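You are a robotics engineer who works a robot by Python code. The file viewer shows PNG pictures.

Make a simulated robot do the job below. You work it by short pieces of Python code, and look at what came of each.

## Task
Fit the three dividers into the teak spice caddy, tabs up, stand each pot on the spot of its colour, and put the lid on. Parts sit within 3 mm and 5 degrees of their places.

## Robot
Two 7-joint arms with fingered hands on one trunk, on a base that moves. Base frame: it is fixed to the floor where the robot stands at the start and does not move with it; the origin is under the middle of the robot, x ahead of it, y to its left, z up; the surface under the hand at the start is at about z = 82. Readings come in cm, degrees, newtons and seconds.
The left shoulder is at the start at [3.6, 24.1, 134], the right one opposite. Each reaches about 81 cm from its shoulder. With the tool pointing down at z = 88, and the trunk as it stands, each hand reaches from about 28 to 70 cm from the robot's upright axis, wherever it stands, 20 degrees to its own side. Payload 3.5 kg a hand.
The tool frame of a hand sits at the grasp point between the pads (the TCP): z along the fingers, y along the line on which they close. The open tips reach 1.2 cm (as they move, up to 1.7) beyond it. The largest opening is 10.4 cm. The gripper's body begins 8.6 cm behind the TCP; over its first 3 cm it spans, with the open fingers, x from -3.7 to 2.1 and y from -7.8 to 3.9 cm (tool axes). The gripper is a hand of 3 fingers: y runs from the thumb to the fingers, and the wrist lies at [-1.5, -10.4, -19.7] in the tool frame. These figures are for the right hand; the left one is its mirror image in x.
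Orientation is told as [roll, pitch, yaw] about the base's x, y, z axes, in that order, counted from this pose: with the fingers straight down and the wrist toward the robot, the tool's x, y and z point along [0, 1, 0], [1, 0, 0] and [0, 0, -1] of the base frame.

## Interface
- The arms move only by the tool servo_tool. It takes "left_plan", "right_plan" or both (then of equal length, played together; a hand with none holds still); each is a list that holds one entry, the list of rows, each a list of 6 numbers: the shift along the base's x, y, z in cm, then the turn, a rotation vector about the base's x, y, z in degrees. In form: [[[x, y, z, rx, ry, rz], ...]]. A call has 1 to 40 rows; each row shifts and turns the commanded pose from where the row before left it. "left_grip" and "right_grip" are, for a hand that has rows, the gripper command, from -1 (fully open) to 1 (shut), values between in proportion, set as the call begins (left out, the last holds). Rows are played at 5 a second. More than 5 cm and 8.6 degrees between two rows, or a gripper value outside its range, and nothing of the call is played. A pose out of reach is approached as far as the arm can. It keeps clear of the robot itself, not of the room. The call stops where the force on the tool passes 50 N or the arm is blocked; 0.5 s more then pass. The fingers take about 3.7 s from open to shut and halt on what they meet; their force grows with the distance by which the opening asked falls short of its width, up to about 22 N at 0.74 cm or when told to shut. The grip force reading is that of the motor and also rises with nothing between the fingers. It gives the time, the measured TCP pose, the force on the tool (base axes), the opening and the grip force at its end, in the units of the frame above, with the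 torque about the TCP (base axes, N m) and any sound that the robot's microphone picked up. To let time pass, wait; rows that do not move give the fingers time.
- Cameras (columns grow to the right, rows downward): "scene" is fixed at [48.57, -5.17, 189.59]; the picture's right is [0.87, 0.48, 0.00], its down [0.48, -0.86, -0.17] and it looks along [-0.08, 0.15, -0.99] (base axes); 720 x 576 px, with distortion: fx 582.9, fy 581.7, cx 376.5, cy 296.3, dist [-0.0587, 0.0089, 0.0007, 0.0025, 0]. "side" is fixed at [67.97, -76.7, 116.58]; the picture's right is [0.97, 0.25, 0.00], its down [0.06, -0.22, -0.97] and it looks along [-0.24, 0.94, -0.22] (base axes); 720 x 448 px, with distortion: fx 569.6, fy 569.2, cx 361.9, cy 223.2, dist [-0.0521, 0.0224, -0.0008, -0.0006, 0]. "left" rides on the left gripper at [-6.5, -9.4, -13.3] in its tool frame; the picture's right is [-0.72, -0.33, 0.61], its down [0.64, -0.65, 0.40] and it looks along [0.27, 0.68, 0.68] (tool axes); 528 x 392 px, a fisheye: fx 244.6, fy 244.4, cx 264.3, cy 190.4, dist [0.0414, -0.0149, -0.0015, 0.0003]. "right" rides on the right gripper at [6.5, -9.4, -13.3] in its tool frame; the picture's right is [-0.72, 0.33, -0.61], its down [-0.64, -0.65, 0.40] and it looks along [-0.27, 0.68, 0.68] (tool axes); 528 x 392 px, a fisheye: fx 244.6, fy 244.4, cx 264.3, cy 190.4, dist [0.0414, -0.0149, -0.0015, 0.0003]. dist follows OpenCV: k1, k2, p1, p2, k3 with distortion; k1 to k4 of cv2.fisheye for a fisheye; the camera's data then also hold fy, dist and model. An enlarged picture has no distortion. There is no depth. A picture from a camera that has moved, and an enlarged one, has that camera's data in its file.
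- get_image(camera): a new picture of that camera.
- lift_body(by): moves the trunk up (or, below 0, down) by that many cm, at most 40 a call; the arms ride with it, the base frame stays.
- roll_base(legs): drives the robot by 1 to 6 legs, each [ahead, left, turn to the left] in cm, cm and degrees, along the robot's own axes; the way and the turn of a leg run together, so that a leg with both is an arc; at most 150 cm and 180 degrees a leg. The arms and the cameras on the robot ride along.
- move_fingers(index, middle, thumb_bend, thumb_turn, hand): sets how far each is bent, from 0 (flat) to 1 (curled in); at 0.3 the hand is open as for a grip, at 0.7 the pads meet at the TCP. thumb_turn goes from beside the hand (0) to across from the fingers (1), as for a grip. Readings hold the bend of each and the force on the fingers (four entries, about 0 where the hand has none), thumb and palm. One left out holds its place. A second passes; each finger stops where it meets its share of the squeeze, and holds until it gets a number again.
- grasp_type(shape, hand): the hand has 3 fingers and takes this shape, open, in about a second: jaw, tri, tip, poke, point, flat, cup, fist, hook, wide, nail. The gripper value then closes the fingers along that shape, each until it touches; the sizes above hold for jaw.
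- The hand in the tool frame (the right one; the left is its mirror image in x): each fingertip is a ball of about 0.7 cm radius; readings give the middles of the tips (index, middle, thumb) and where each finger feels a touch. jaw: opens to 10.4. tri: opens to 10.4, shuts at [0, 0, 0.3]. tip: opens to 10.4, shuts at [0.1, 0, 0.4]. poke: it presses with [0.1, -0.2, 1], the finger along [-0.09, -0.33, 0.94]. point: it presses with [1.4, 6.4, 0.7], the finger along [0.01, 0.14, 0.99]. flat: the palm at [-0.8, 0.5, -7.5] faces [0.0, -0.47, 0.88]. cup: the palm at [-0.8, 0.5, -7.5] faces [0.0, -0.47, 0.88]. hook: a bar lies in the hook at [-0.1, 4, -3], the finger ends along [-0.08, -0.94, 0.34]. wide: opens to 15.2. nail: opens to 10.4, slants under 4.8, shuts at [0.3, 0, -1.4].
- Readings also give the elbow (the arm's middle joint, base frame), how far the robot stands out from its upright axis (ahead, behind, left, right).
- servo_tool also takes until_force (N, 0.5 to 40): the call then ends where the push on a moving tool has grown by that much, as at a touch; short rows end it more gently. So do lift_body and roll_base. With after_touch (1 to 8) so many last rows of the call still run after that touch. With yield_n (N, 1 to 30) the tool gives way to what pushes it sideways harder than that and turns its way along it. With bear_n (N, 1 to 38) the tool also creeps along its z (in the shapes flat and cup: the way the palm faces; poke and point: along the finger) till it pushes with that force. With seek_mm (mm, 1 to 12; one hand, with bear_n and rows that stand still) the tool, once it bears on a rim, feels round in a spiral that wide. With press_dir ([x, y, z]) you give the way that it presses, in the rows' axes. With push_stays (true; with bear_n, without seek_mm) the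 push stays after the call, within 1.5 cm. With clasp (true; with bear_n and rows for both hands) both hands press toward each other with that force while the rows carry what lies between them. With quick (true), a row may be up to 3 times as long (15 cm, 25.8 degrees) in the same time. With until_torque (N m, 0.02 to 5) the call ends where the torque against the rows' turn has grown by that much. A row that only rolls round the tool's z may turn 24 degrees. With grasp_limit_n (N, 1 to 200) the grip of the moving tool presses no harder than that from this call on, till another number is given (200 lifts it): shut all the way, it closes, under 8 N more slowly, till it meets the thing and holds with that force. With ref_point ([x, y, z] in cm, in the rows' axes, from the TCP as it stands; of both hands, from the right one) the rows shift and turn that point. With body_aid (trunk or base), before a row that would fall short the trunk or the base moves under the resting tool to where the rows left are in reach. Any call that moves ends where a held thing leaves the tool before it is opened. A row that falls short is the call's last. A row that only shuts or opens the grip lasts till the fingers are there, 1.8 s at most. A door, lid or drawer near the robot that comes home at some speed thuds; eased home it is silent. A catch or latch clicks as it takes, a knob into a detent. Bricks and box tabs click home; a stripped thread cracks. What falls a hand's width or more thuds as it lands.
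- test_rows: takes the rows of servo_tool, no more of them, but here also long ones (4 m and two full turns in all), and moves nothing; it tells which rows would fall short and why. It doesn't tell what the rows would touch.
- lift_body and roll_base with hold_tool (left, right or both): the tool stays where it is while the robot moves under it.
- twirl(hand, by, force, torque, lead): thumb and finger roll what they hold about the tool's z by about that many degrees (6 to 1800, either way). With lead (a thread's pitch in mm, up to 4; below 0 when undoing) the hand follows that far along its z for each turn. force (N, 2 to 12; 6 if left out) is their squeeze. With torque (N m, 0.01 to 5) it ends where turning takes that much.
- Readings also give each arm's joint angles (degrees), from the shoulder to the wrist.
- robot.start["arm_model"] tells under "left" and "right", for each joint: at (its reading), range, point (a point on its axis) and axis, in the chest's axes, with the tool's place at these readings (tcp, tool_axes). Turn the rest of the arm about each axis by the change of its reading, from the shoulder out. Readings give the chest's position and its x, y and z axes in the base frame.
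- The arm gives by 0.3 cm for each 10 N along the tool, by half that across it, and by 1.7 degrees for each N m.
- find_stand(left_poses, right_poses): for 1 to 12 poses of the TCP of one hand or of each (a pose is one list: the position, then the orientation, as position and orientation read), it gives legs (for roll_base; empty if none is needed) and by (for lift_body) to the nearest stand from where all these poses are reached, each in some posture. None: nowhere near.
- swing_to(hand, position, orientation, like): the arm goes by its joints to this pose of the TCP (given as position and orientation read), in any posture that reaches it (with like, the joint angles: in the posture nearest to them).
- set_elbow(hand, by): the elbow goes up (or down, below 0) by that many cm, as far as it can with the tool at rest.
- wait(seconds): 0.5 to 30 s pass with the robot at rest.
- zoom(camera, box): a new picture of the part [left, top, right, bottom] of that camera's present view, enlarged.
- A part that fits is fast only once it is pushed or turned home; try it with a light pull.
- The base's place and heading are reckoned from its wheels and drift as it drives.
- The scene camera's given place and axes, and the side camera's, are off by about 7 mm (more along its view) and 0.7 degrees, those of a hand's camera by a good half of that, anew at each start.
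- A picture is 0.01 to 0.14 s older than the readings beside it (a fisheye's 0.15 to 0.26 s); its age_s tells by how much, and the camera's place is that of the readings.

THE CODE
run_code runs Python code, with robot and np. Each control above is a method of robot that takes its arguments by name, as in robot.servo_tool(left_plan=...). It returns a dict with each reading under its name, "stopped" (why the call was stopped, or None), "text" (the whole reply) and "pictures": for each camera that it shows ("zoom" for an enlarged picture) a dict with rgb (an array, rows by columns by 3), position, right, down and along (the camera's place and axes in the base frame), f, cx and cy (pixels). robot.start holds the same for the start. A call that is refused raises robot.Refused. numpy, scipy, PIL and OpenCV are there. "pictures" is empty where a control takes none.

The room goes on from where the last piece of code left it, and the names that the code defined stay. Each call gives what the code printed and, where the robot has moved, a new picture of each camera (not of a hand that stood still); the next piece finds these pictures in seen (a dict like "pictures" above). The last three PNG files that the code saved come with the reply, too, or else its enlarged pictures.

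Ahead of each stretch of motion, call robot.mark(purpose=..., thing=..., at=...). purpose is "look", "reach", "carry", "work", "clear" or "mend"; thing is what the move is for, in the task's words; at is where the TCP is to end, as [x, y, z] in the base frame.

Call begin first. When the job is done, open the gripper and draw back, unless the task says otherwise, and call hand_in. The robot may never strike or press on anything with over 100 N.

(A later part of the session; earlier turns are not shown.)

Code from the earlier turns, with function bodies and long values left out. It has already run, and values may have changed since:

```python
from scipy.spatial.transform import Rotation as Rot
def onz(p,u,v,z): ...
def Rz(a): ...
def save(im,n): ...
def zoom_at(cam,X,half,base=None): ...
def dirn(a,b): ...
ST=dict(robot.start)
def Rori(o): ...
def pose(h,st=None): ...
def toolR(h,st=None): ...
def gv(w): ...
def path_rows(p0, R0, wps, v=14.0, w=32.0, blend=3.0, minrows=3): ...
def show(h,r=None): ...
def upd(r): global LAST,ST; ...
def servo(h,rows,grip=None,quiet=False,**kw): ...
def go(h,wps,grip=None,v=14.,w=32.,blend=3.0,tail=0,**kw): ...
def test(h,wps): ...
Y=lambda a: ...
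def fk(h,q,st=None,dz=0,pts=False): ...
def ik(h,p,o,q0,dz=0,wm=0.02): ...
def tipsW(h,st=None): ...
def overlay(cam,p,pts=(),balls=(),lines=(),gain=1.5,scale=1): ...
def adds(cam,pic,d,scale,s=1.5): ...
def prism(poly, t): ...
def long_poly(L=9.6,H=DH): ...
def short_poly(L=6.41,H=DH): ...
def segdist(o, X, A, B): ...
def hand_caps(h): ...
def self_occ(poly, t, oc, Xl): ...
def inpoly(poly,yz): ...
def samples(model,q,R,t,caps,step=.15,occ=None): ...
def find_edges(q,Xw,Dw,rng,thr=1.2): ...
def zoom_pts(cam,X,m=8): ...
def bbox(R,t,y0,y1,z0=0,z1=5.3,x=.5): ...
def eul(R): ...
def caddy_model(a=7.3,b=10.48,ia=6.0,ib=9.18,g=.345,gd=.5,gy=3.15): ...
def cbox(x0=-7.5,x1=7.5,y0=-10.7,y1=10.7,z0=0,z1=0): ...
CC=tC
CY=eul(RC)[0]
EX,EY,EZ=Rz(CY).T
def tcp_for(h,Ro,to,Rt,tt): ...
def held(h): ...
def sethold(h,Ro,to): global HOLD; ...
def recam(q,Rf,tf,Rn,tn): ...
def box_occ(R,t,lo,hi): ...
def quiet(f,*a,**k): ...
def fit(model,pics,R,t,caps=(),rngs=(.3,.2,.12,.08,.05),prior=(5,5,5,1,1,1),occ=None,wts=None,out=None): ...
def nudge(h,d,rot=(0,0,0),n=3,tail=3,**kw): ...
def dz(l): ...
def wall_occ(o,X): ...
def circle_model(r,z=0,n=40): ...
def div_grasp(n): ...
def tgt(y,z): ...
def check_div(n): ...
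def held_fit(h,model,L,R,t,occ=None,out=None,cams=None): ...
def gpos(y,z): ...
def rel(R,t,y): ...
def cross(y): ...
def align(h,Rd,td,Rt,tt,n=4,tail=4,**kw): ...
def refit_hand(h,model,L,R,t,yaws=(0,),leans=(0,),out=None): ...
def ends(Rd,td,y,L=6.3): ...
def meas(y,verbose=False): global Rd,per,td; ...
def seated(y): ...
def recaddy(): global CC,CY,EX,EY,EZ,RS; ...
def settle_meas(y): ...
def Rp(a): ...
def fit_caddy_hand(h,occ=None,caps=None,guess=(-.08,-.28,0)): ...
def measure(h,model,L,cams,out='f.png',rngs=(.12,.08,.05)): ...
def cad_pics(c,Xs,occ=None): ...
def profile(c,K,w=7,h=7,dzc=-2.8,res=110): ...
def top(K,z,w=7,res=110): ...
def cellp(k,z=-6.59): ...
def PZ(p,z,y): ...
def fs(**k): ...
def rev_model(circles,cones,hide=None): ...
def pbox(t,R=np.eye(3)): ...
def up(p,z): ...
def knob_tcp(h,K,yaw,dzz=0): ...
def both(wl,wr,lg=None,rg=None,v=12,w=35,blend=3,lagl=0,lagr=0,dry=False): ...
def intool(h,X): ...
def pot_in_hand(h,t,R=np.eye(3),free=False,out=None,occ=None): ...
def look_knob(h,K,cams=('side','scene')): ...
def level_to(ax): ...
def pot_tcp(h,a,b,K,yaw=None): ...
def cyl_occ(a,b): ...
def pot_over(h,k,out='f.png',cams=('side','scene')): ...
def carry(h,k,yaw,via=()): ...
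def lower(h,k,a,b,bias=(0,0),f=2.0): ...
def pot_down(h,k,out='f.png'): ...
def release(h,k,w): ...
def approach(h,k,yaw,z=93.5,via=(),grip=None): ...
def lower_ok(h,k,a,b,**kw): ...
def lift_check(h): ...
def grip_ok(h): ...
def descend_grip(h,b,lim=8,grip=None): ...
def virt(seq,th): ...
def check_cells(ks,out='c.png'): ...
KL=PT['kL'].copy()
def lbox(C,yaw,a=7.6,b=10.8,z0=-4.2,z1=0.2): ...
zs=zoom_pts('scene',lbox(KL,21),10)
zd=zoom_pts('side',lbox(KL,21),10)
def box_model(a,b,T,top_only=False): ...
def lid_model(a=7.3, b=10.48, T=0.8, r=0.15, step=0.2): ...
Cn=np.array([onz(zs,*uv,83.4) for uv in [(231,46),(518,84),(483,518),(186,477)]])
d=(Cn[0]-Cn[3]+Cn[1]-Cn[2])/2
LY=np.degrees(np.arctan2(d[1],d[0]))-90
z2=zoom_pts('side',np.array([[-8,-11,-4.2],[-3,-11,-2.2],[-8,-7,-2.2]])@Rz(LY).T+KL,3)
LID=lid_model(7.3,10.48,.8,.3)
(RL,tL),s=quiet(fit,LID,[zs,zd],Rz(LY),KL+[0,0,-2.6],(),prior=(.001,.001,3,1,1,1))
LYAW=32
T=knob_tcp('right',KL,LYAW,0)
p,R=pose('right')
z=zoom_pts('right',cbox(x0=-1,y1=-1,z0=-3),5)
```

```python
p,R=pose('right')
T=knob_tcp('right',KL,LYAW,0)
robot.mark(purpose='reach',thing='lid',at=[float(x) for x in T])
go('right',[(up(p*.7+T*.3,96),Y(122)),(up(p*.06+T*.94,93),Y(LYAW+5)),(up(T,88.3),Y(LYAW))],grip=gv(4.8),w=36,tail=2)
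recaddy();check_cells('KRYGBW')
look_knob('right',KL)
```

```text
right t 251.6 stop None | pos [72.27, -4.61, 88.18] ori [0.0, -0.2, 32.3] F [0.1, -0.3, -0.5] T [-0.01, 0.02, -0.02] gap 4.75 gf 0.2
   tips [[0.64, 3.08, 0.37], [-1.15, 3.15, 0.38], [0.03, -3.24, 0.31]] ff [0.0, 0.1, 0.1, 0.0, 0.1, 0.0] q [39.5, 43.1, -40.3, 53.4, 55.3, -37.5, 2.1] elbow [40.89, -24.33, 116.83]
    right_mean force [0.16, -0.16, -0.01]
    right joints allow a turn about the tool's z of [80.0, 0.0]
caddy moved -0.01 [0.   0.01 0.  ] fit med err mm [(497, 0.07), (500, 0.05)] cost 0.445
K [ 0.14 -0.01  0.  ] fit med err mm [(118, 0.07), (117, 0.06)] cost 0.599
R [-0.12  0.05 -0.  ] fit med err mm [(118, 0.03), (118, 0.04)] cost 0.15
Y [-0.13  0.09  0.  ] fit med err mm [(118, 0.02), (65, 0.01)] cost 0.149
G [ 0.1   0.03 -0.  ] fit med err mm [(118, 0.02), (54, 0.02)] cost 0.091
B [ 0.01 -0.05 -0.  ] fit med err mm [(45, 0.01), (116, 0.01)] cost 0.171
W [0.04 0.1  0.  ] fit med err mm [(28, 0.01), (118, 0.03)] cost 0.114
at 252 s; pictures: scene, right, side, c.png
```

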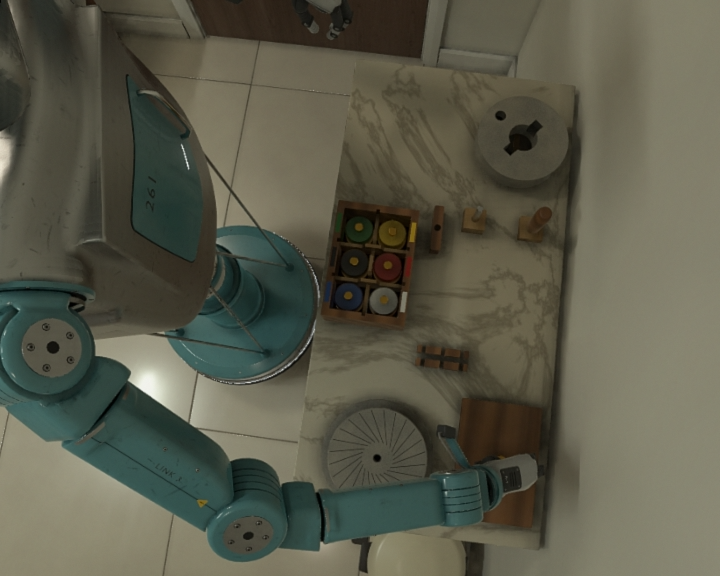

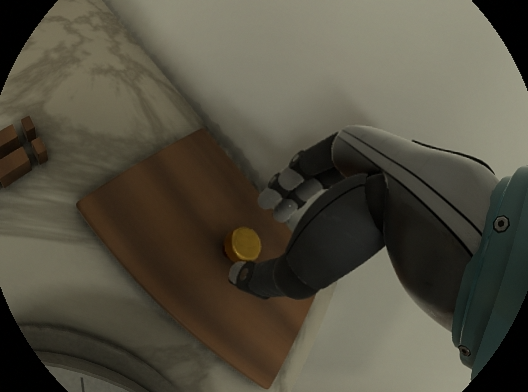

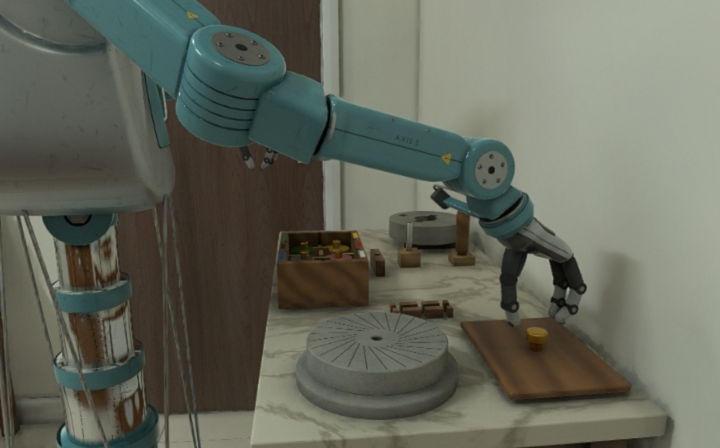

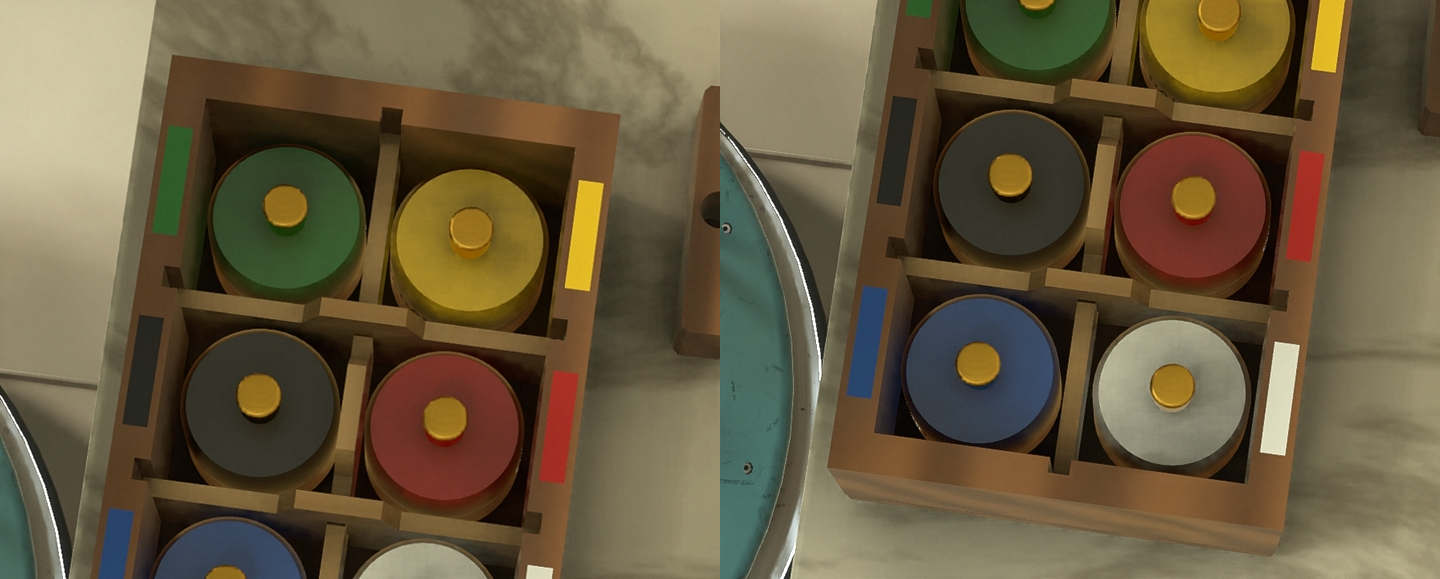

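```python
look_knob('right',KL,cams=('side',))
def lid_pics(cam,R,t,m=5):
    bx=lambda y0,y1:np.array([[x,y,z] for x in(-7.6,0,7.6) for y in(y0,y1) for z in(0,-1)])@R.T+t
    return [zoom_pts(cam,bx(-10.8,10.8),m)] if cam=='side' else [zoom_pts(cam,bx(0,10.8),m),zoom_pts(cam,bx(-10.8,0),m)]
hp=lid_pics('right',RL,tL)
for d in [(0,0,0),(-.1,-.25,.1),(.2,0,0),(0,.25,0)]:
    (R_,t_),s=quiet(fit,LID,hp,RL,tL+d,hand_caps('right'),prior=(.5,.5,1,.5,.5,.3),rngs=(.5,.3,.2,.12,.08,.05),out='b.png')
    print(eul(R_),t_-tL,s.strip(),intool('right',t_+R_@[0,0,2.6]))
```

```text
[20.7   0.24 -0.38] [-0.06  0.1   0.02] fit med err mm [(185, 0.04), (121, 0.04)] cost 0.177 [-0.03  0.1   2.1 ]
[20.7   0.24 -0.38] [-0.06  0.1   0.02] fit med err mm [(185, 0.04), (121, 0.04)] cost 0.18 [-0.03  0.1   2.1 ]
[20.7   0.24 -0.38] [-0.06  0.1   0.02] fit med err mm [(185, 0.04), (121, 0.04)] cost 0.185 [-0.03  0.1   2.09]
[20.7   0.24 -0.38] [-0.06  0.1   0.02] fit med err mm [(185, 0.04), (121, 0.04)] cost 0.183 [-0.03  0.1   2.1 ]
at 252 s; pictures: a.png, b.png
```

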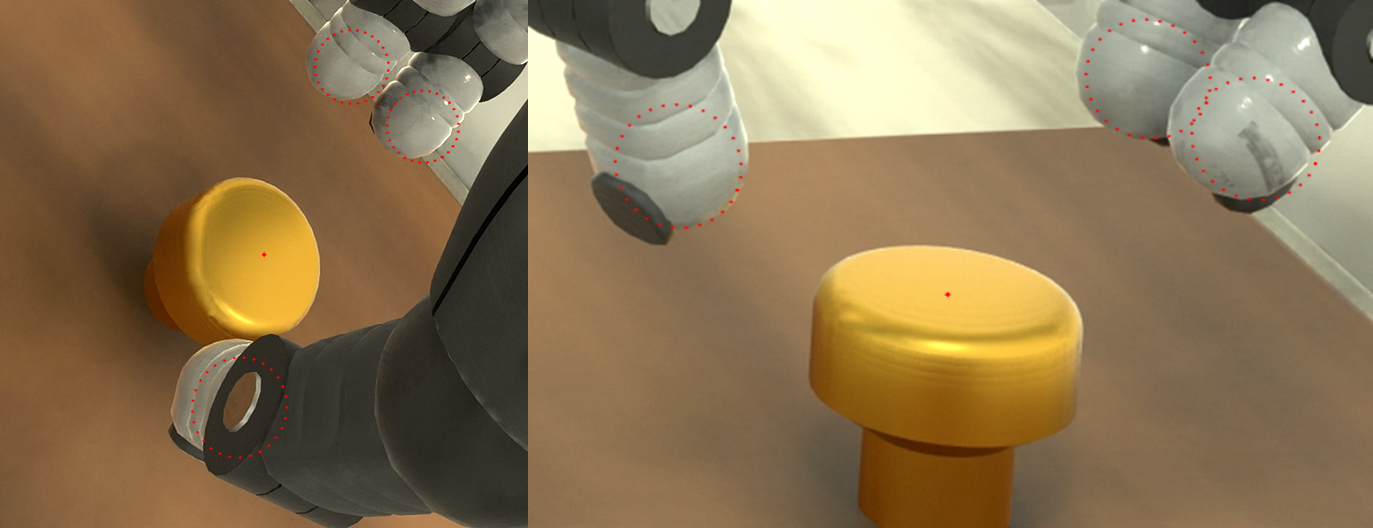

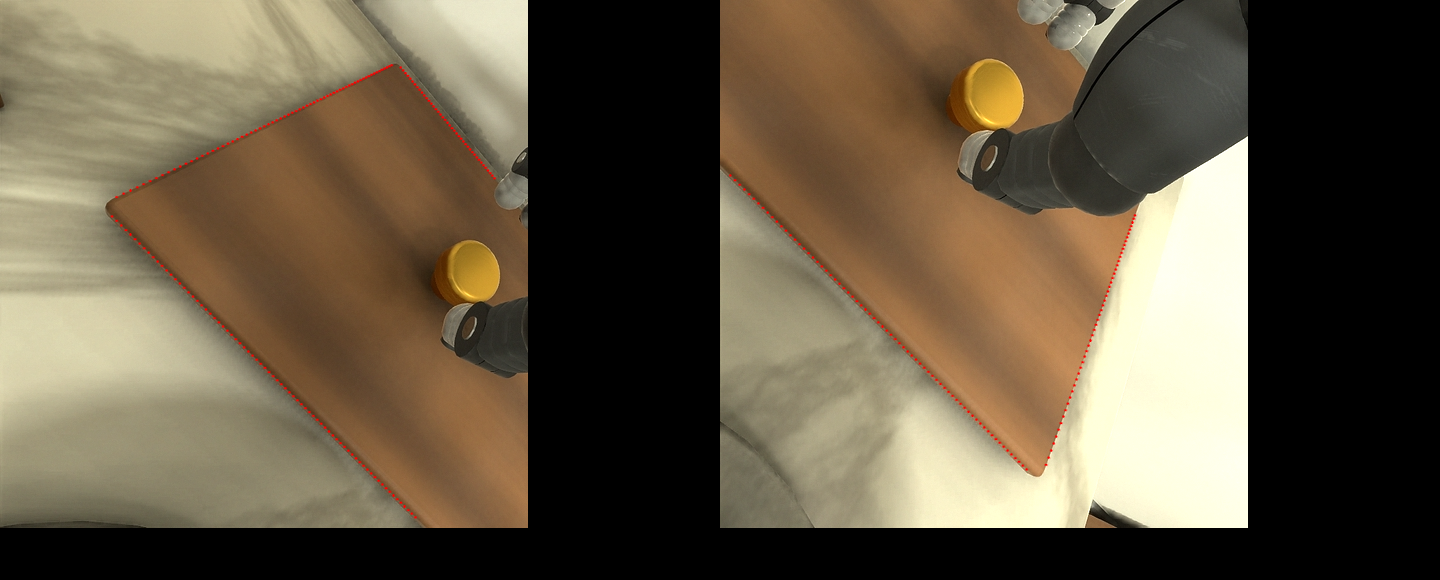

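```python
p,R=pose('right');Tg=p+toolR('right')@np.array([.15,.05,0]);Tg[2]=85.55
robot.mark(purpose='reach',thing='lid',at=[float(x) for x in Tg])
go('right',[(Tg,R)],v=6,grip=gv(3.8),tail=2)
look_knob('right',KL+[0,0,-.3],cams=('side',))
```

```text
right t 253.3 stop None | pos [72.19, -4.46, 85.42] ori [-0.1, -0.1, 32.4] F [0.9, -0.2, 0.4] T [0.0, 0.02, 0.0] gap 3.96 gf 0.2
   tips [[0.59, 2.62, 0.36], [-1.11, 2.64, 0.34], [0.03, -2.66, 0.31]] ff [0.0, 0.0, 0.1, 0.0, 0.1, 0.1] q [40.3, 39.0, -40.4, 45.1, 58.0, -33.5, -4.1] elbow [40.83, -21.9, 116.28]
    right_mean force [0.27, -0.15, -0.43]
    right joints allow a turn about the tool's z of [0.0, 0.0]
at 253 s; pictures: scene, right, side, a.png
```

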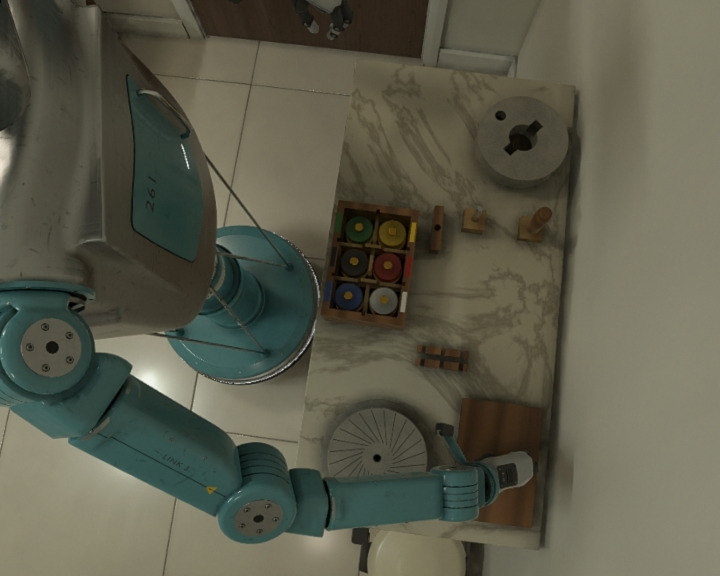

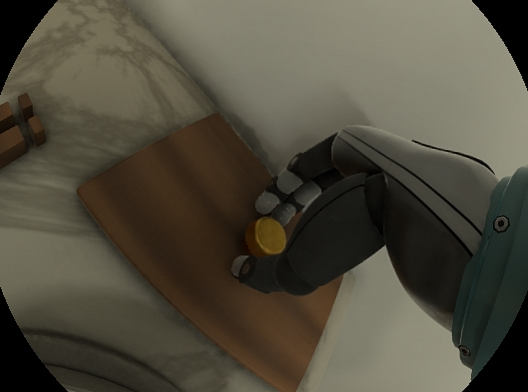

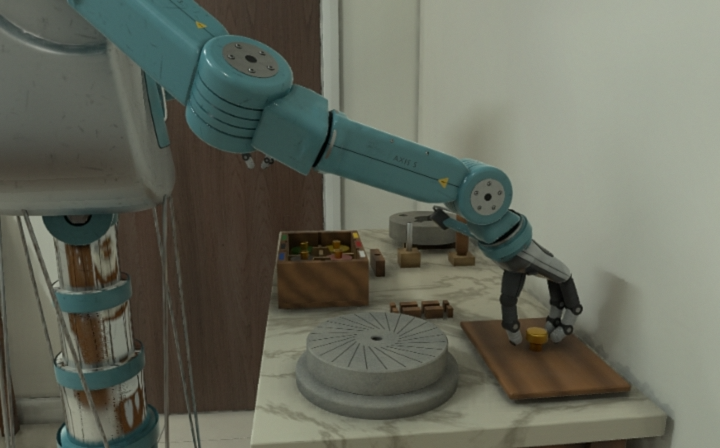

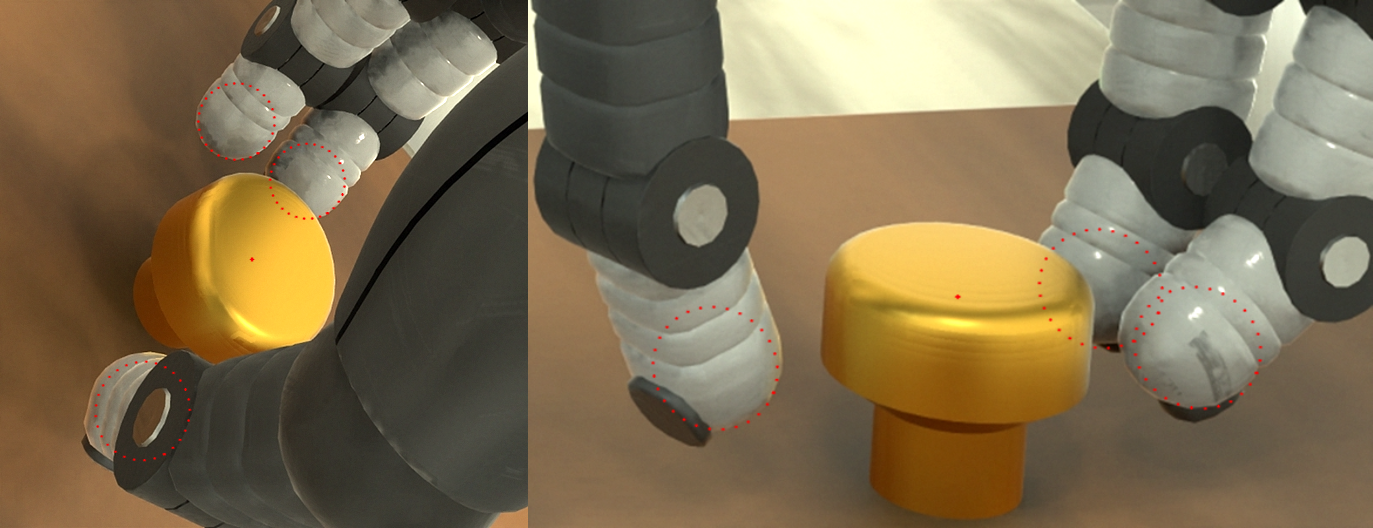

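```python
servo('right',[[0.]*6]*6,grip=1,grasp_limit_n=12)
def lid_hand(R0,t0,out='b.png'):
    hp=lid_pics('right',R0,t0)
    (R_,t_),s=quiet(fit,LID,hp,R0,t0,hand_caps('right'),prior=(3,3,5,.5,.5,.3),rngs=(.6,.4,.3,.2,.12,.08,.05),out=out)
    print('lid',eul(R_),t_,s.strip(),'knob in tool',intool('right',t_+R_@[0,0,2.55]));return R_,t_
R1,t1=lid_hand(RL,tL)
look_knob('right',KL+[0,0,-.3],cams=('side',))
```

```text
right t 255.9 stop None | pos [72.19, -4.45, 85.46] ori [0.0, -0.2, 32.3] F [-1.0, 1.5, 0.9] T [-0.02, -0.04, 0.03] gap 1.96 gf 10.7
   tips [[0.57, 1.52, 0.37], [-1.09, 1.83, 0.48], [0.03, -1.92, 0.3]] ff [5.9, 3.7, 0.0, 0.1, 8.8, 0.0] q [40.3, 39.0, -40.4, 45.1, 57.9, -33.5, -4.0] elbow [40.61, -22.17, 115.87]
    right_mean force [-0.01, 0.54, 0.17]
    right_touch [[0.31, 1.12, 0.43], [-1.03, 1.29, 0.44], [-0.24, -1.4, 0.34]]
    right joints allow a turn about the tool's z of [0.0, 0.0]
lid [20.79  0.03 -0.11] [72.33 -4.86 83.58] fit med err mm [(176, 0.04), (119, 0.02)] cost 0.079 knob in tool [-0.42 -0.1  -0.67]
at 256 s; pictures: scene, right, side, b.png, a.png
```

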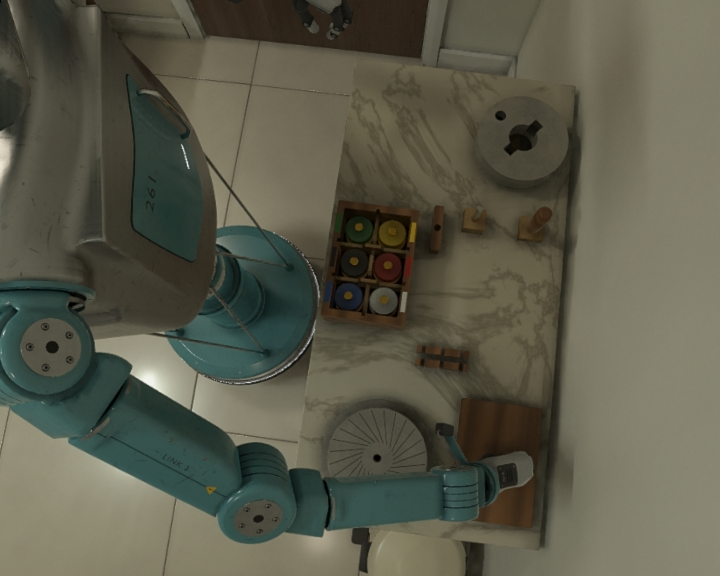

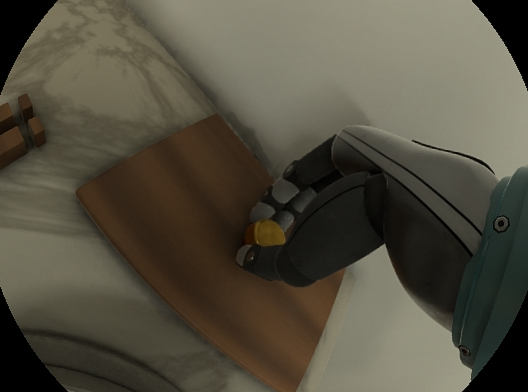

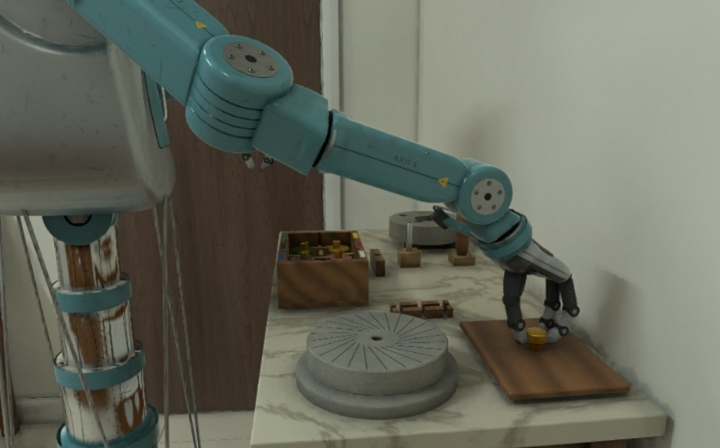

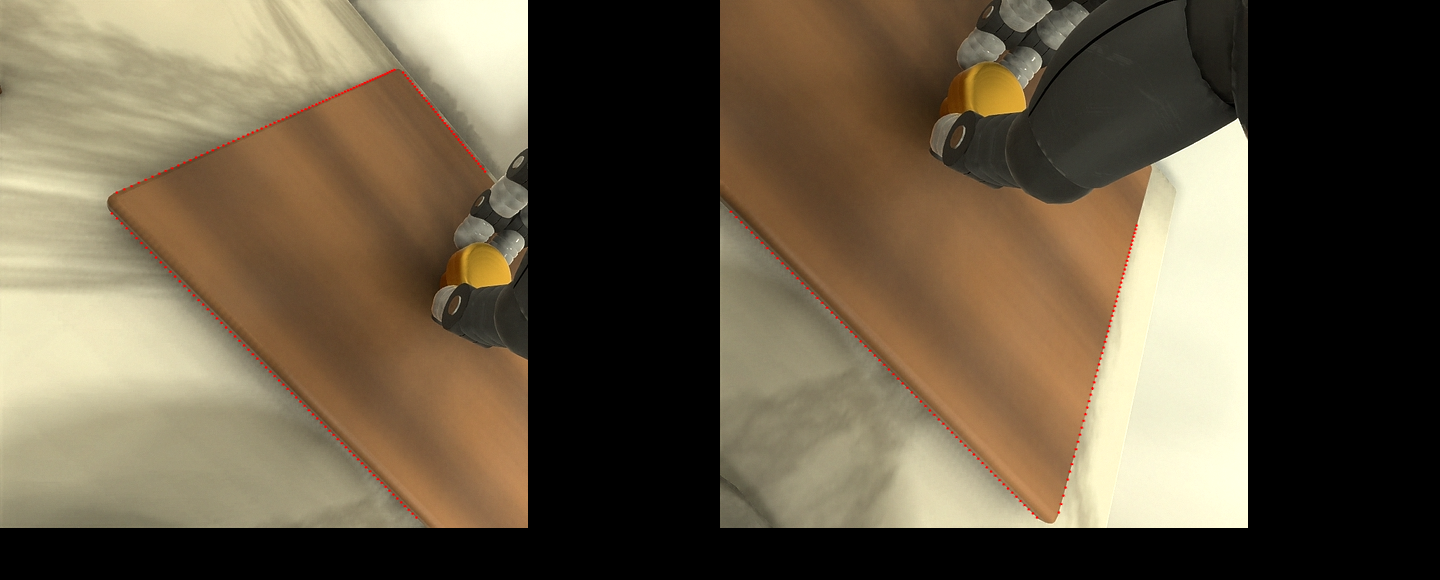

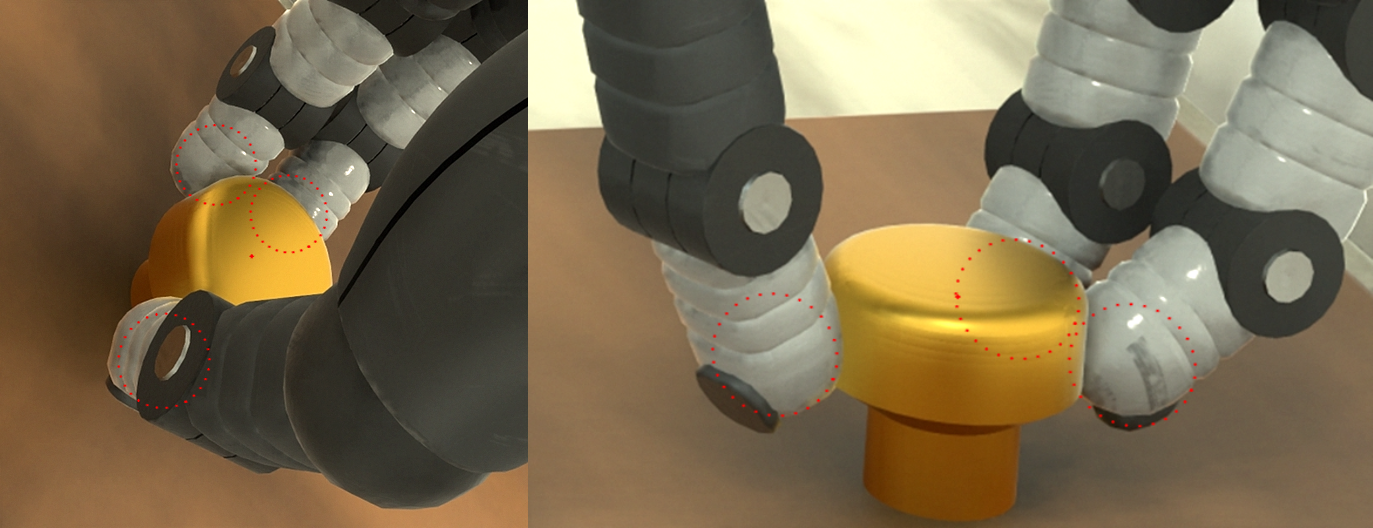

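```python
sethold('right',R1,t1)
p,R=pose('right');PG=p.copy()
robot.mark(purpose='carry',thing='lid',at=[float(x) for x in np.r_[(CC+p-tL)[:2],92.8]])
servo('right',dz([.15,.3,.45,.6,.6,.5]))
R2,t2=lid_hand(*held('right'),out=None)
z=zoom_pts('side',lbox(t2+[0,0,2.6],21),5);save(np.clip(255*(z['rgb']/255.)**.7*1.3,0,255).astype(np.uint8),'a.png')
```

```text
right t 257.5 stop None | pos [72.25, -4.55, 88.1] ori [0.0, -0.1, 32.3] F [-0.3, 0.0, -2.7] T [-0.01, -0.01, -0.04] gap 1.98 gf 11.9
   tips [[0.57, 1.52, 0.37], [-1.09, 1.83, 0.48], [0.03, -1.92, 0.3]] ff [5.5, 4.5, 0.0, 0.1, 9.1, 0.0] q [39.4, 42.7, -39.9, 53.2, 54.9, -37.7, 2.0] elbow [40.84, -23.98, 116.99]
    right_touch [[0.32, 1.07, 0.47], [-0.88, 1.28, 0.42], [-0.11, -1.38, 0.25]]
    right joints allow a turn about the tool's z of [80.0, 0.0]
lid [21.66  0.68  0.68] [72.34 -4.89 86.12] fit med err mm [(180, 0.03), (116, 0.01)] cost 0.042 knob in tool [-0.37 -0.08 -0.57]
at 258 s; pictures: scene, right, side, a.png
```

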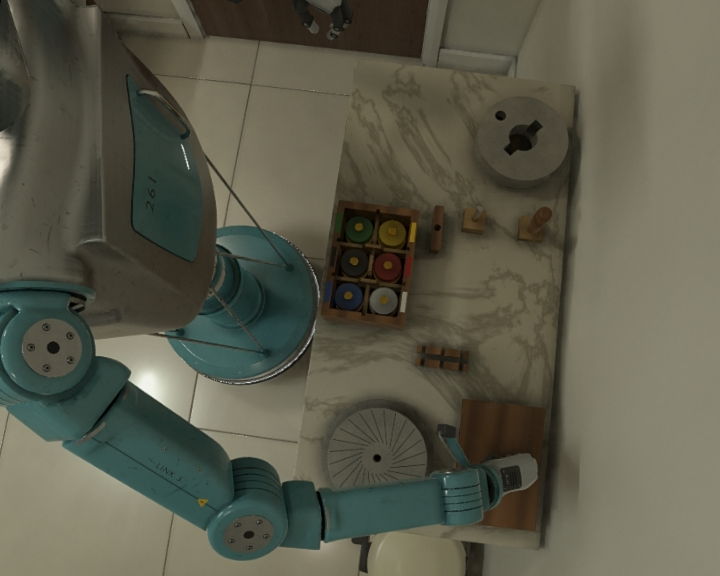

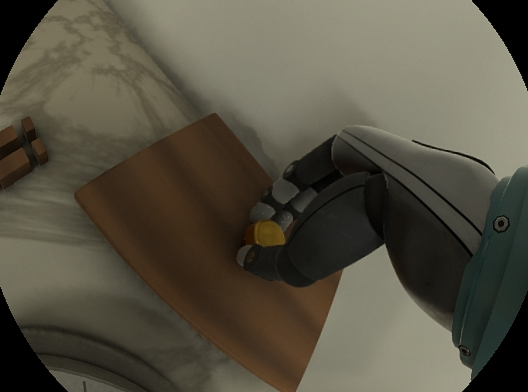

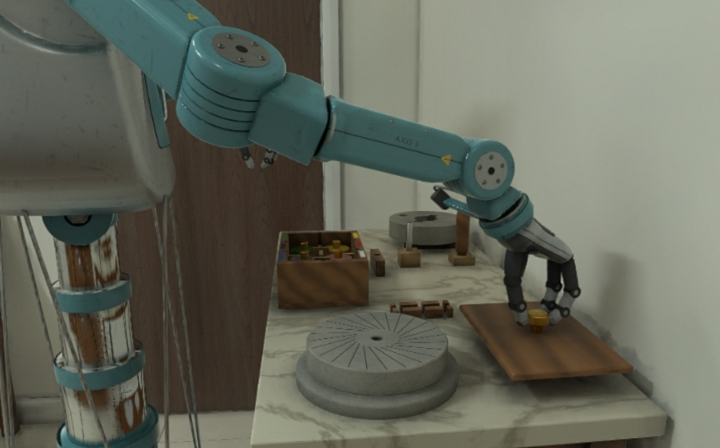

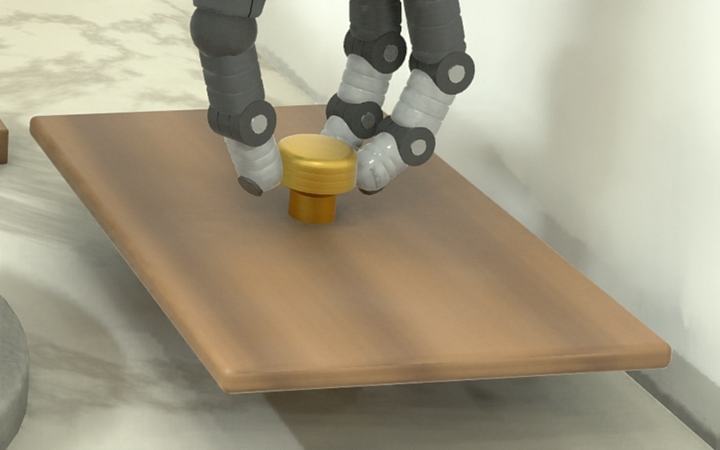

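```python
sethold('right',R2,t2)
p,R=pose('right')
pT,RT=tcp_for('right',R2,t2,Rz(CY),CC+np.array([-.1,-.15,.1+.85]))
print(pT)
go('right',[(up(p-1.0*EX,97.5),R),(up(pT,97.5),RT),(pT+[0,0,1.7],RT)],v=12,blend=4.0,tail=3)
R3,t3=lid_hand(*held('right'))
z=zoom_pts('side',cbox(z0=-3,z1=5),5);save(np.clip(255*(z['rgb']/255.)**.7*1.3,0,255).astype(np.uint8),'a.png')
```

```text
[36.06 15.63 92.84]
right t 263.4 stop None | pos [35.98, 15.49, 94.61] ori [-0.6, -0.4, 31.1] F [0.4, 0.6, -2.3] T [0.01, 0.0, -0.02] gap 2.02 gf 12.5
   tips [[0.57, 1.3, 0.41], [-1.09, 1.83, 0.48], [0.03, -1.92, 0.3]] ff [5.1, 4.8, 0.1, 0.0, 9.6, 0.0] q [26.4, 23.3, -60.9, 118.0, -2.3, -94.1, 66.4] elbow [32.7, -17.74, 108.37]
    right_mean force [-0.35, -0.14, -2.44]
    right_touch [[0.42, 1.02, 0.45], [-0.96, 1.29, 0.39], [-0.17, -1.39, 0.26]]
    right joints allow a turn about the tool's z of [40.0, -250.0]
lid [20.52 -0.45  0.63] [36.1  15.09 92.55] fit med err mm [(182, 0.02), (118, 0.01)] cost 0.126 knob in tool [-0.43 -0.12 -0.49]
at 263 s; pictures: scene, right, side, b.png, a.png
```

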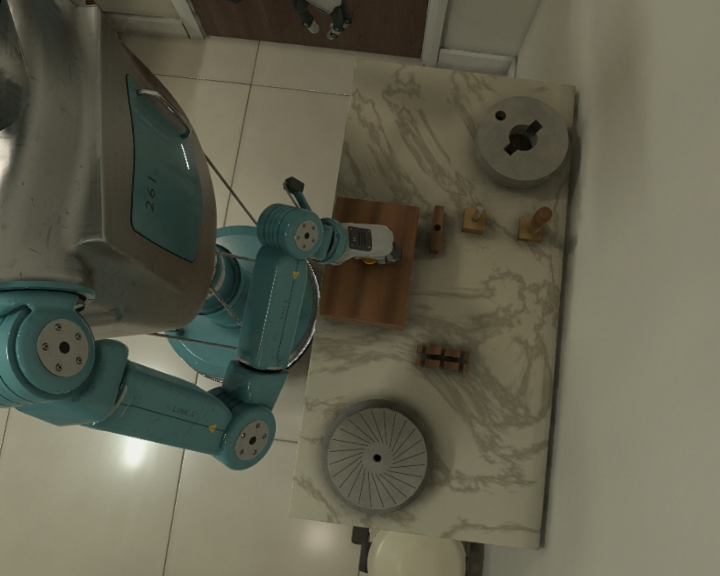

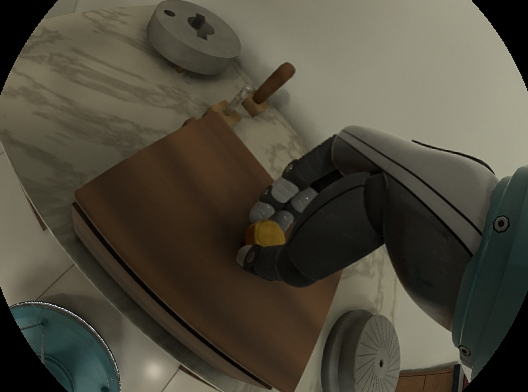

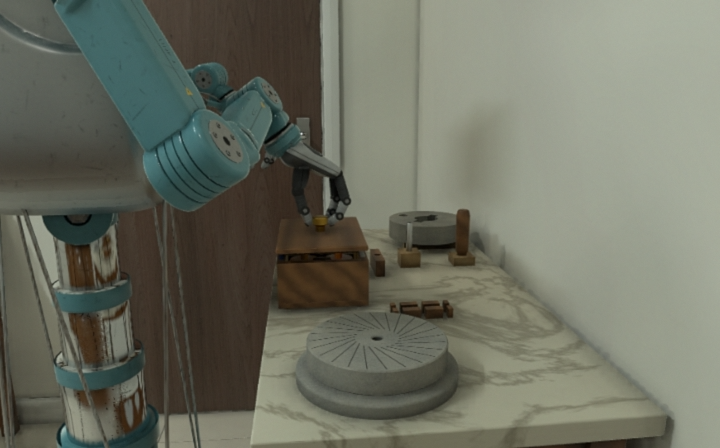

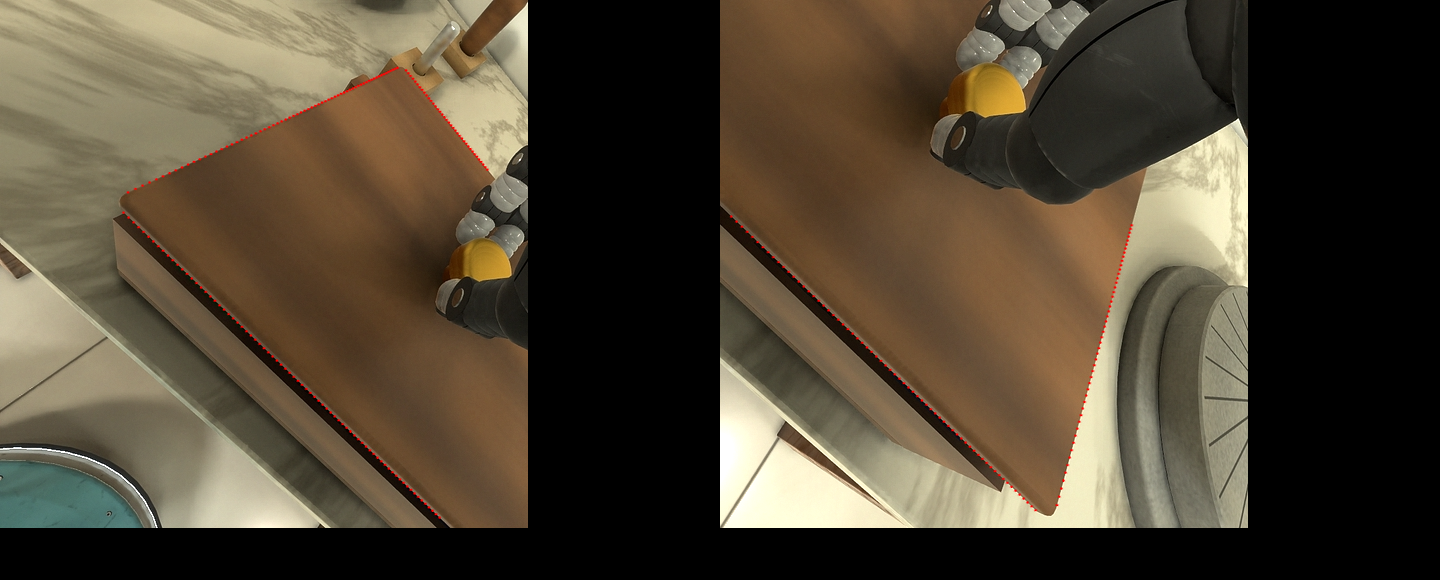

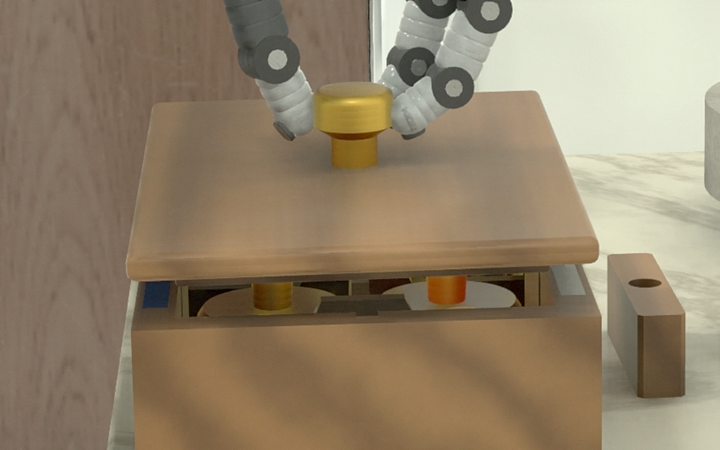

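```python
def arm_caps():
    p=pose('right')[0];W=p+toolR('right')@np.array([-1.5,-10.4,-19.7])
    return hand_caps('right')+[(W,np.array(ST['right_elbow']),5.0),(p+toolR('right')@np.array([6.5,-9.4,-13.3]),W,2.2)]
def lid_fixed(R0,t0,out='b.png',caps=None,prior=(.7,.7,2,.5,.5,.3)):
    pics=lid_pics('scene',R0,t0)+lid_pics('side',R0,t0)
    res=[]
    for d in [(0,0,0),(.15,0,0),(-.15,0,0),(0,.15,0),(0,-.15,0)]:
        (R_,t_),s=quiet(fit,LID,pics,R0,t0+d,arm_caps() if caps is None else caps,prior=prior,rngs=(.3,.2,.12,.08,.05))
        n=sum(x[0] for x in eval(s.split('mm')[1].split('cost')[0]));c=float(s.split('cost')[1]);res.append((n*(1.6-c),R_,t_,s))
    _,R_,t_,s=max(res,key=lambda x:x[0])
    if out: quiet(fit,LID,pics,R_,t_,arm_caps() if caps is None else caps,prior=prior,rngs=(.05,),out=out)
    print('lid rel caddy: rot',Rot.from_matrix(Rz(CY).T@R_).as_rotvec(degrees=True),'pos',(t_-CC)@Rz(CY),s.strip())
    print('  spread',np.array([(r[2]-CC)@Rz(CY) for r in res]).std(0))
    return R_,t_
R4,t4=lid_fixed(R3,t3+[.1,.15,-.1])
z=zoom_pts('side',cbox(y1=-9,x1=-1,z0=-1,z1=3),3);z2=zoom_pts('side',cbox(y1=-9,x0=1,z0=-1,z1=3),3)
save(np.clip(255*(np.hstack([z['rgb'],z2['rgb']])/255.)**.6*1.3,0,255).astype(np.uint8),'a.png')
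```

```text
lid rel caddy: rot [ 0.87 -0.4   0.1 ] pos [-0.07 -0.2   2.57] fit med err mm [(132, 0.13), (167, 0.13), (294, 0.05)] cost 0.386
  spread [0. 0. 0.]
at 263 s; pictures: b.png, a.png
```

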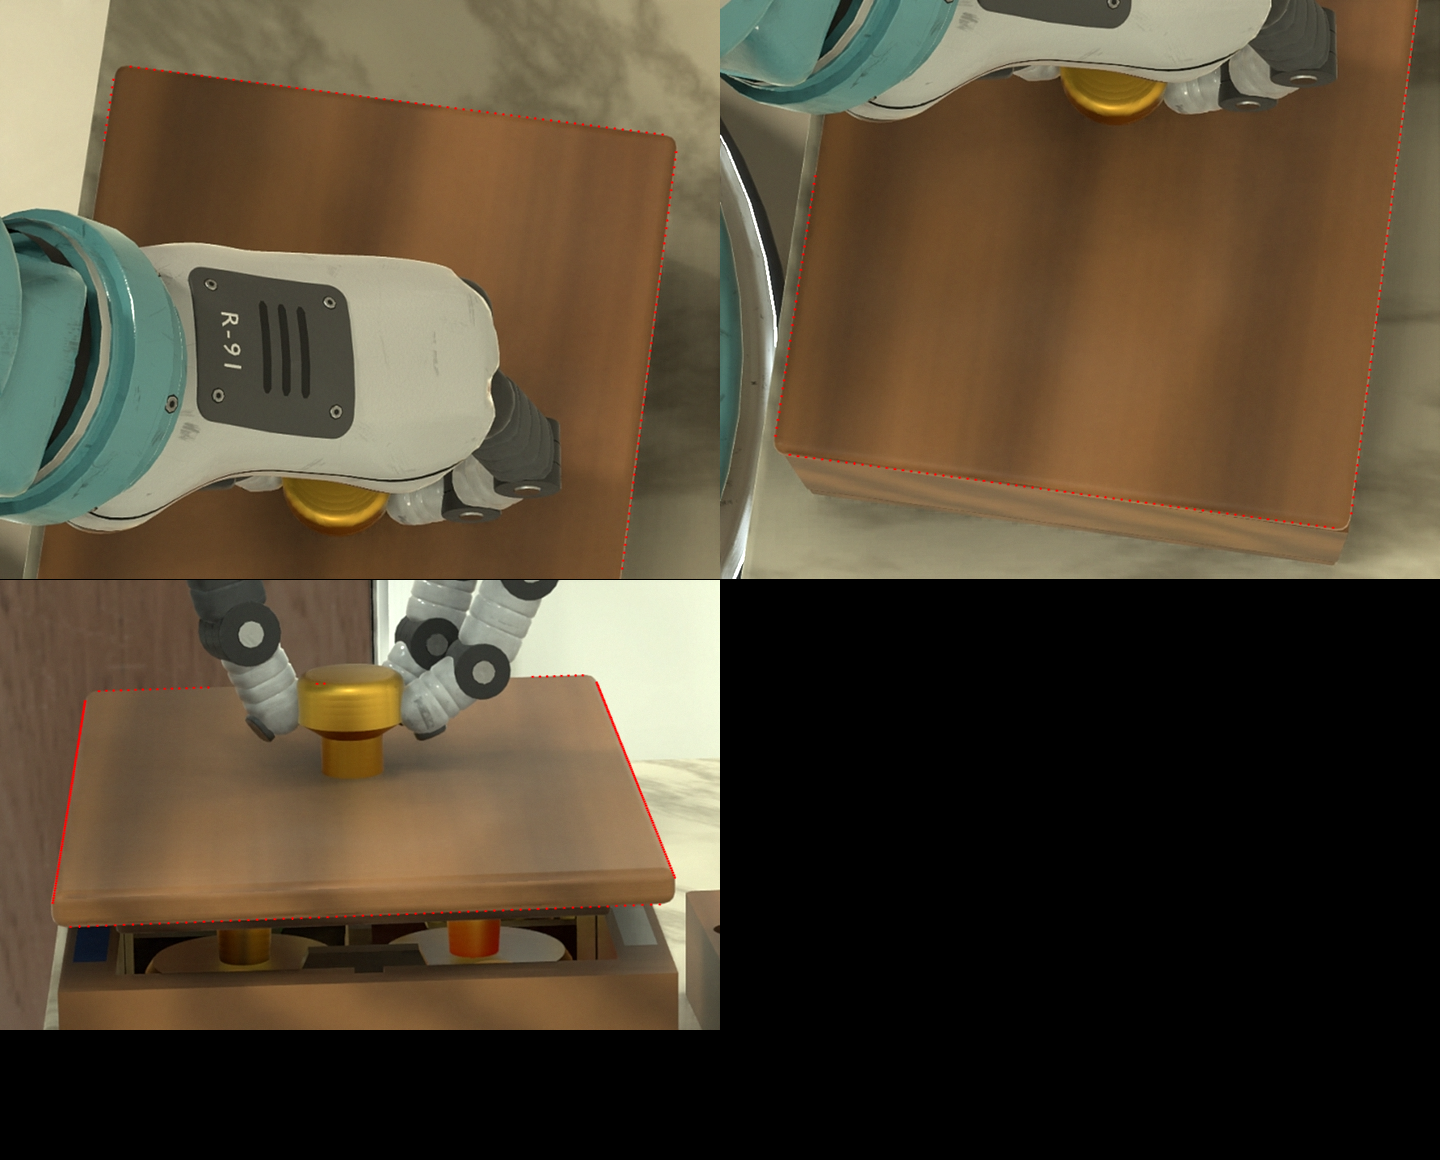

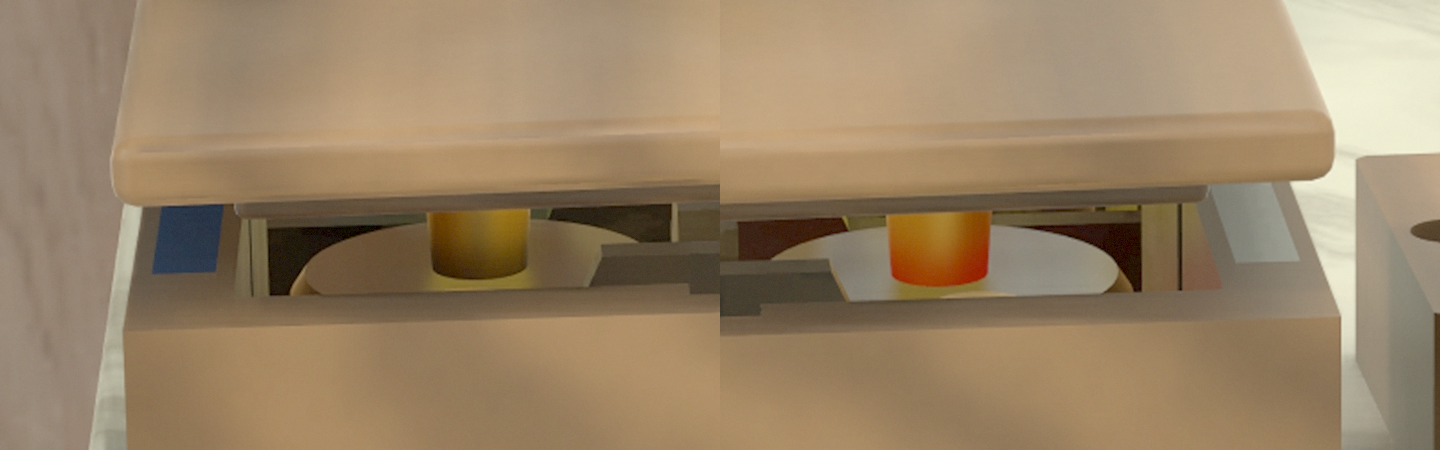

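```python
align('right',R4,t4,Rz(CY),CC+[0,0,1.75],n=4,tail=3)
R5,t5=lid_fixed(Rz(CY),CC+[0,0,1.75],out=None)
R3,t3=lid_hand(R5,t5,out=None)
```

```text
right t 264.9 stop None | pos [36.04, 15.79, 93.71] ori [-1.4, -0.3, 31.2] F [0.6, -0.3, -2.6] T [0.0, -0.01, 0.01] gap 2.03 gf 12.5
   tips [[0.57, 1.3, 0.41], [-1.09, 1.83, 0.48], [0.03, -1.92, 0.3]] ff [5.0, 5.2, 0.0, 0.0, 9.1, 0.1] q [26.5, 22.3, -61.5, 115.8, -3.1, -93.4, 66.3] elbow [32.86, -17.25, 108.32]
    right_mean force [-0.02, -0.01, -2.68]
    right_touch [[0.29, 1.08, 0.49], [-0.97, 1.26, 0.43], [-0.18, -1.35, 0.27]]
    right joints allow a turn about the tool's z of [40.0, -250.0]
lid rel caddy: rot [ 0.04 -0.49 -0.59] pos [0.08 0.03 1.77] fit med err mm [(130, 0.37), (167, 0.15), (296, 0.06)] cost 0.545
  spread [0. 0. 0.]
lid [19.92 -0.41 -0.13] [36.1  15.49 91.63] fit med err mm [(172, 0.03), (117, 0.01)] cost 0.16 knob in tool [-0.29 -0.12 -0.47]
at 265 s; pictures: scene, right, side, 1332_zoom.png, 1334_zoom.png, 1336_zoom.png
```

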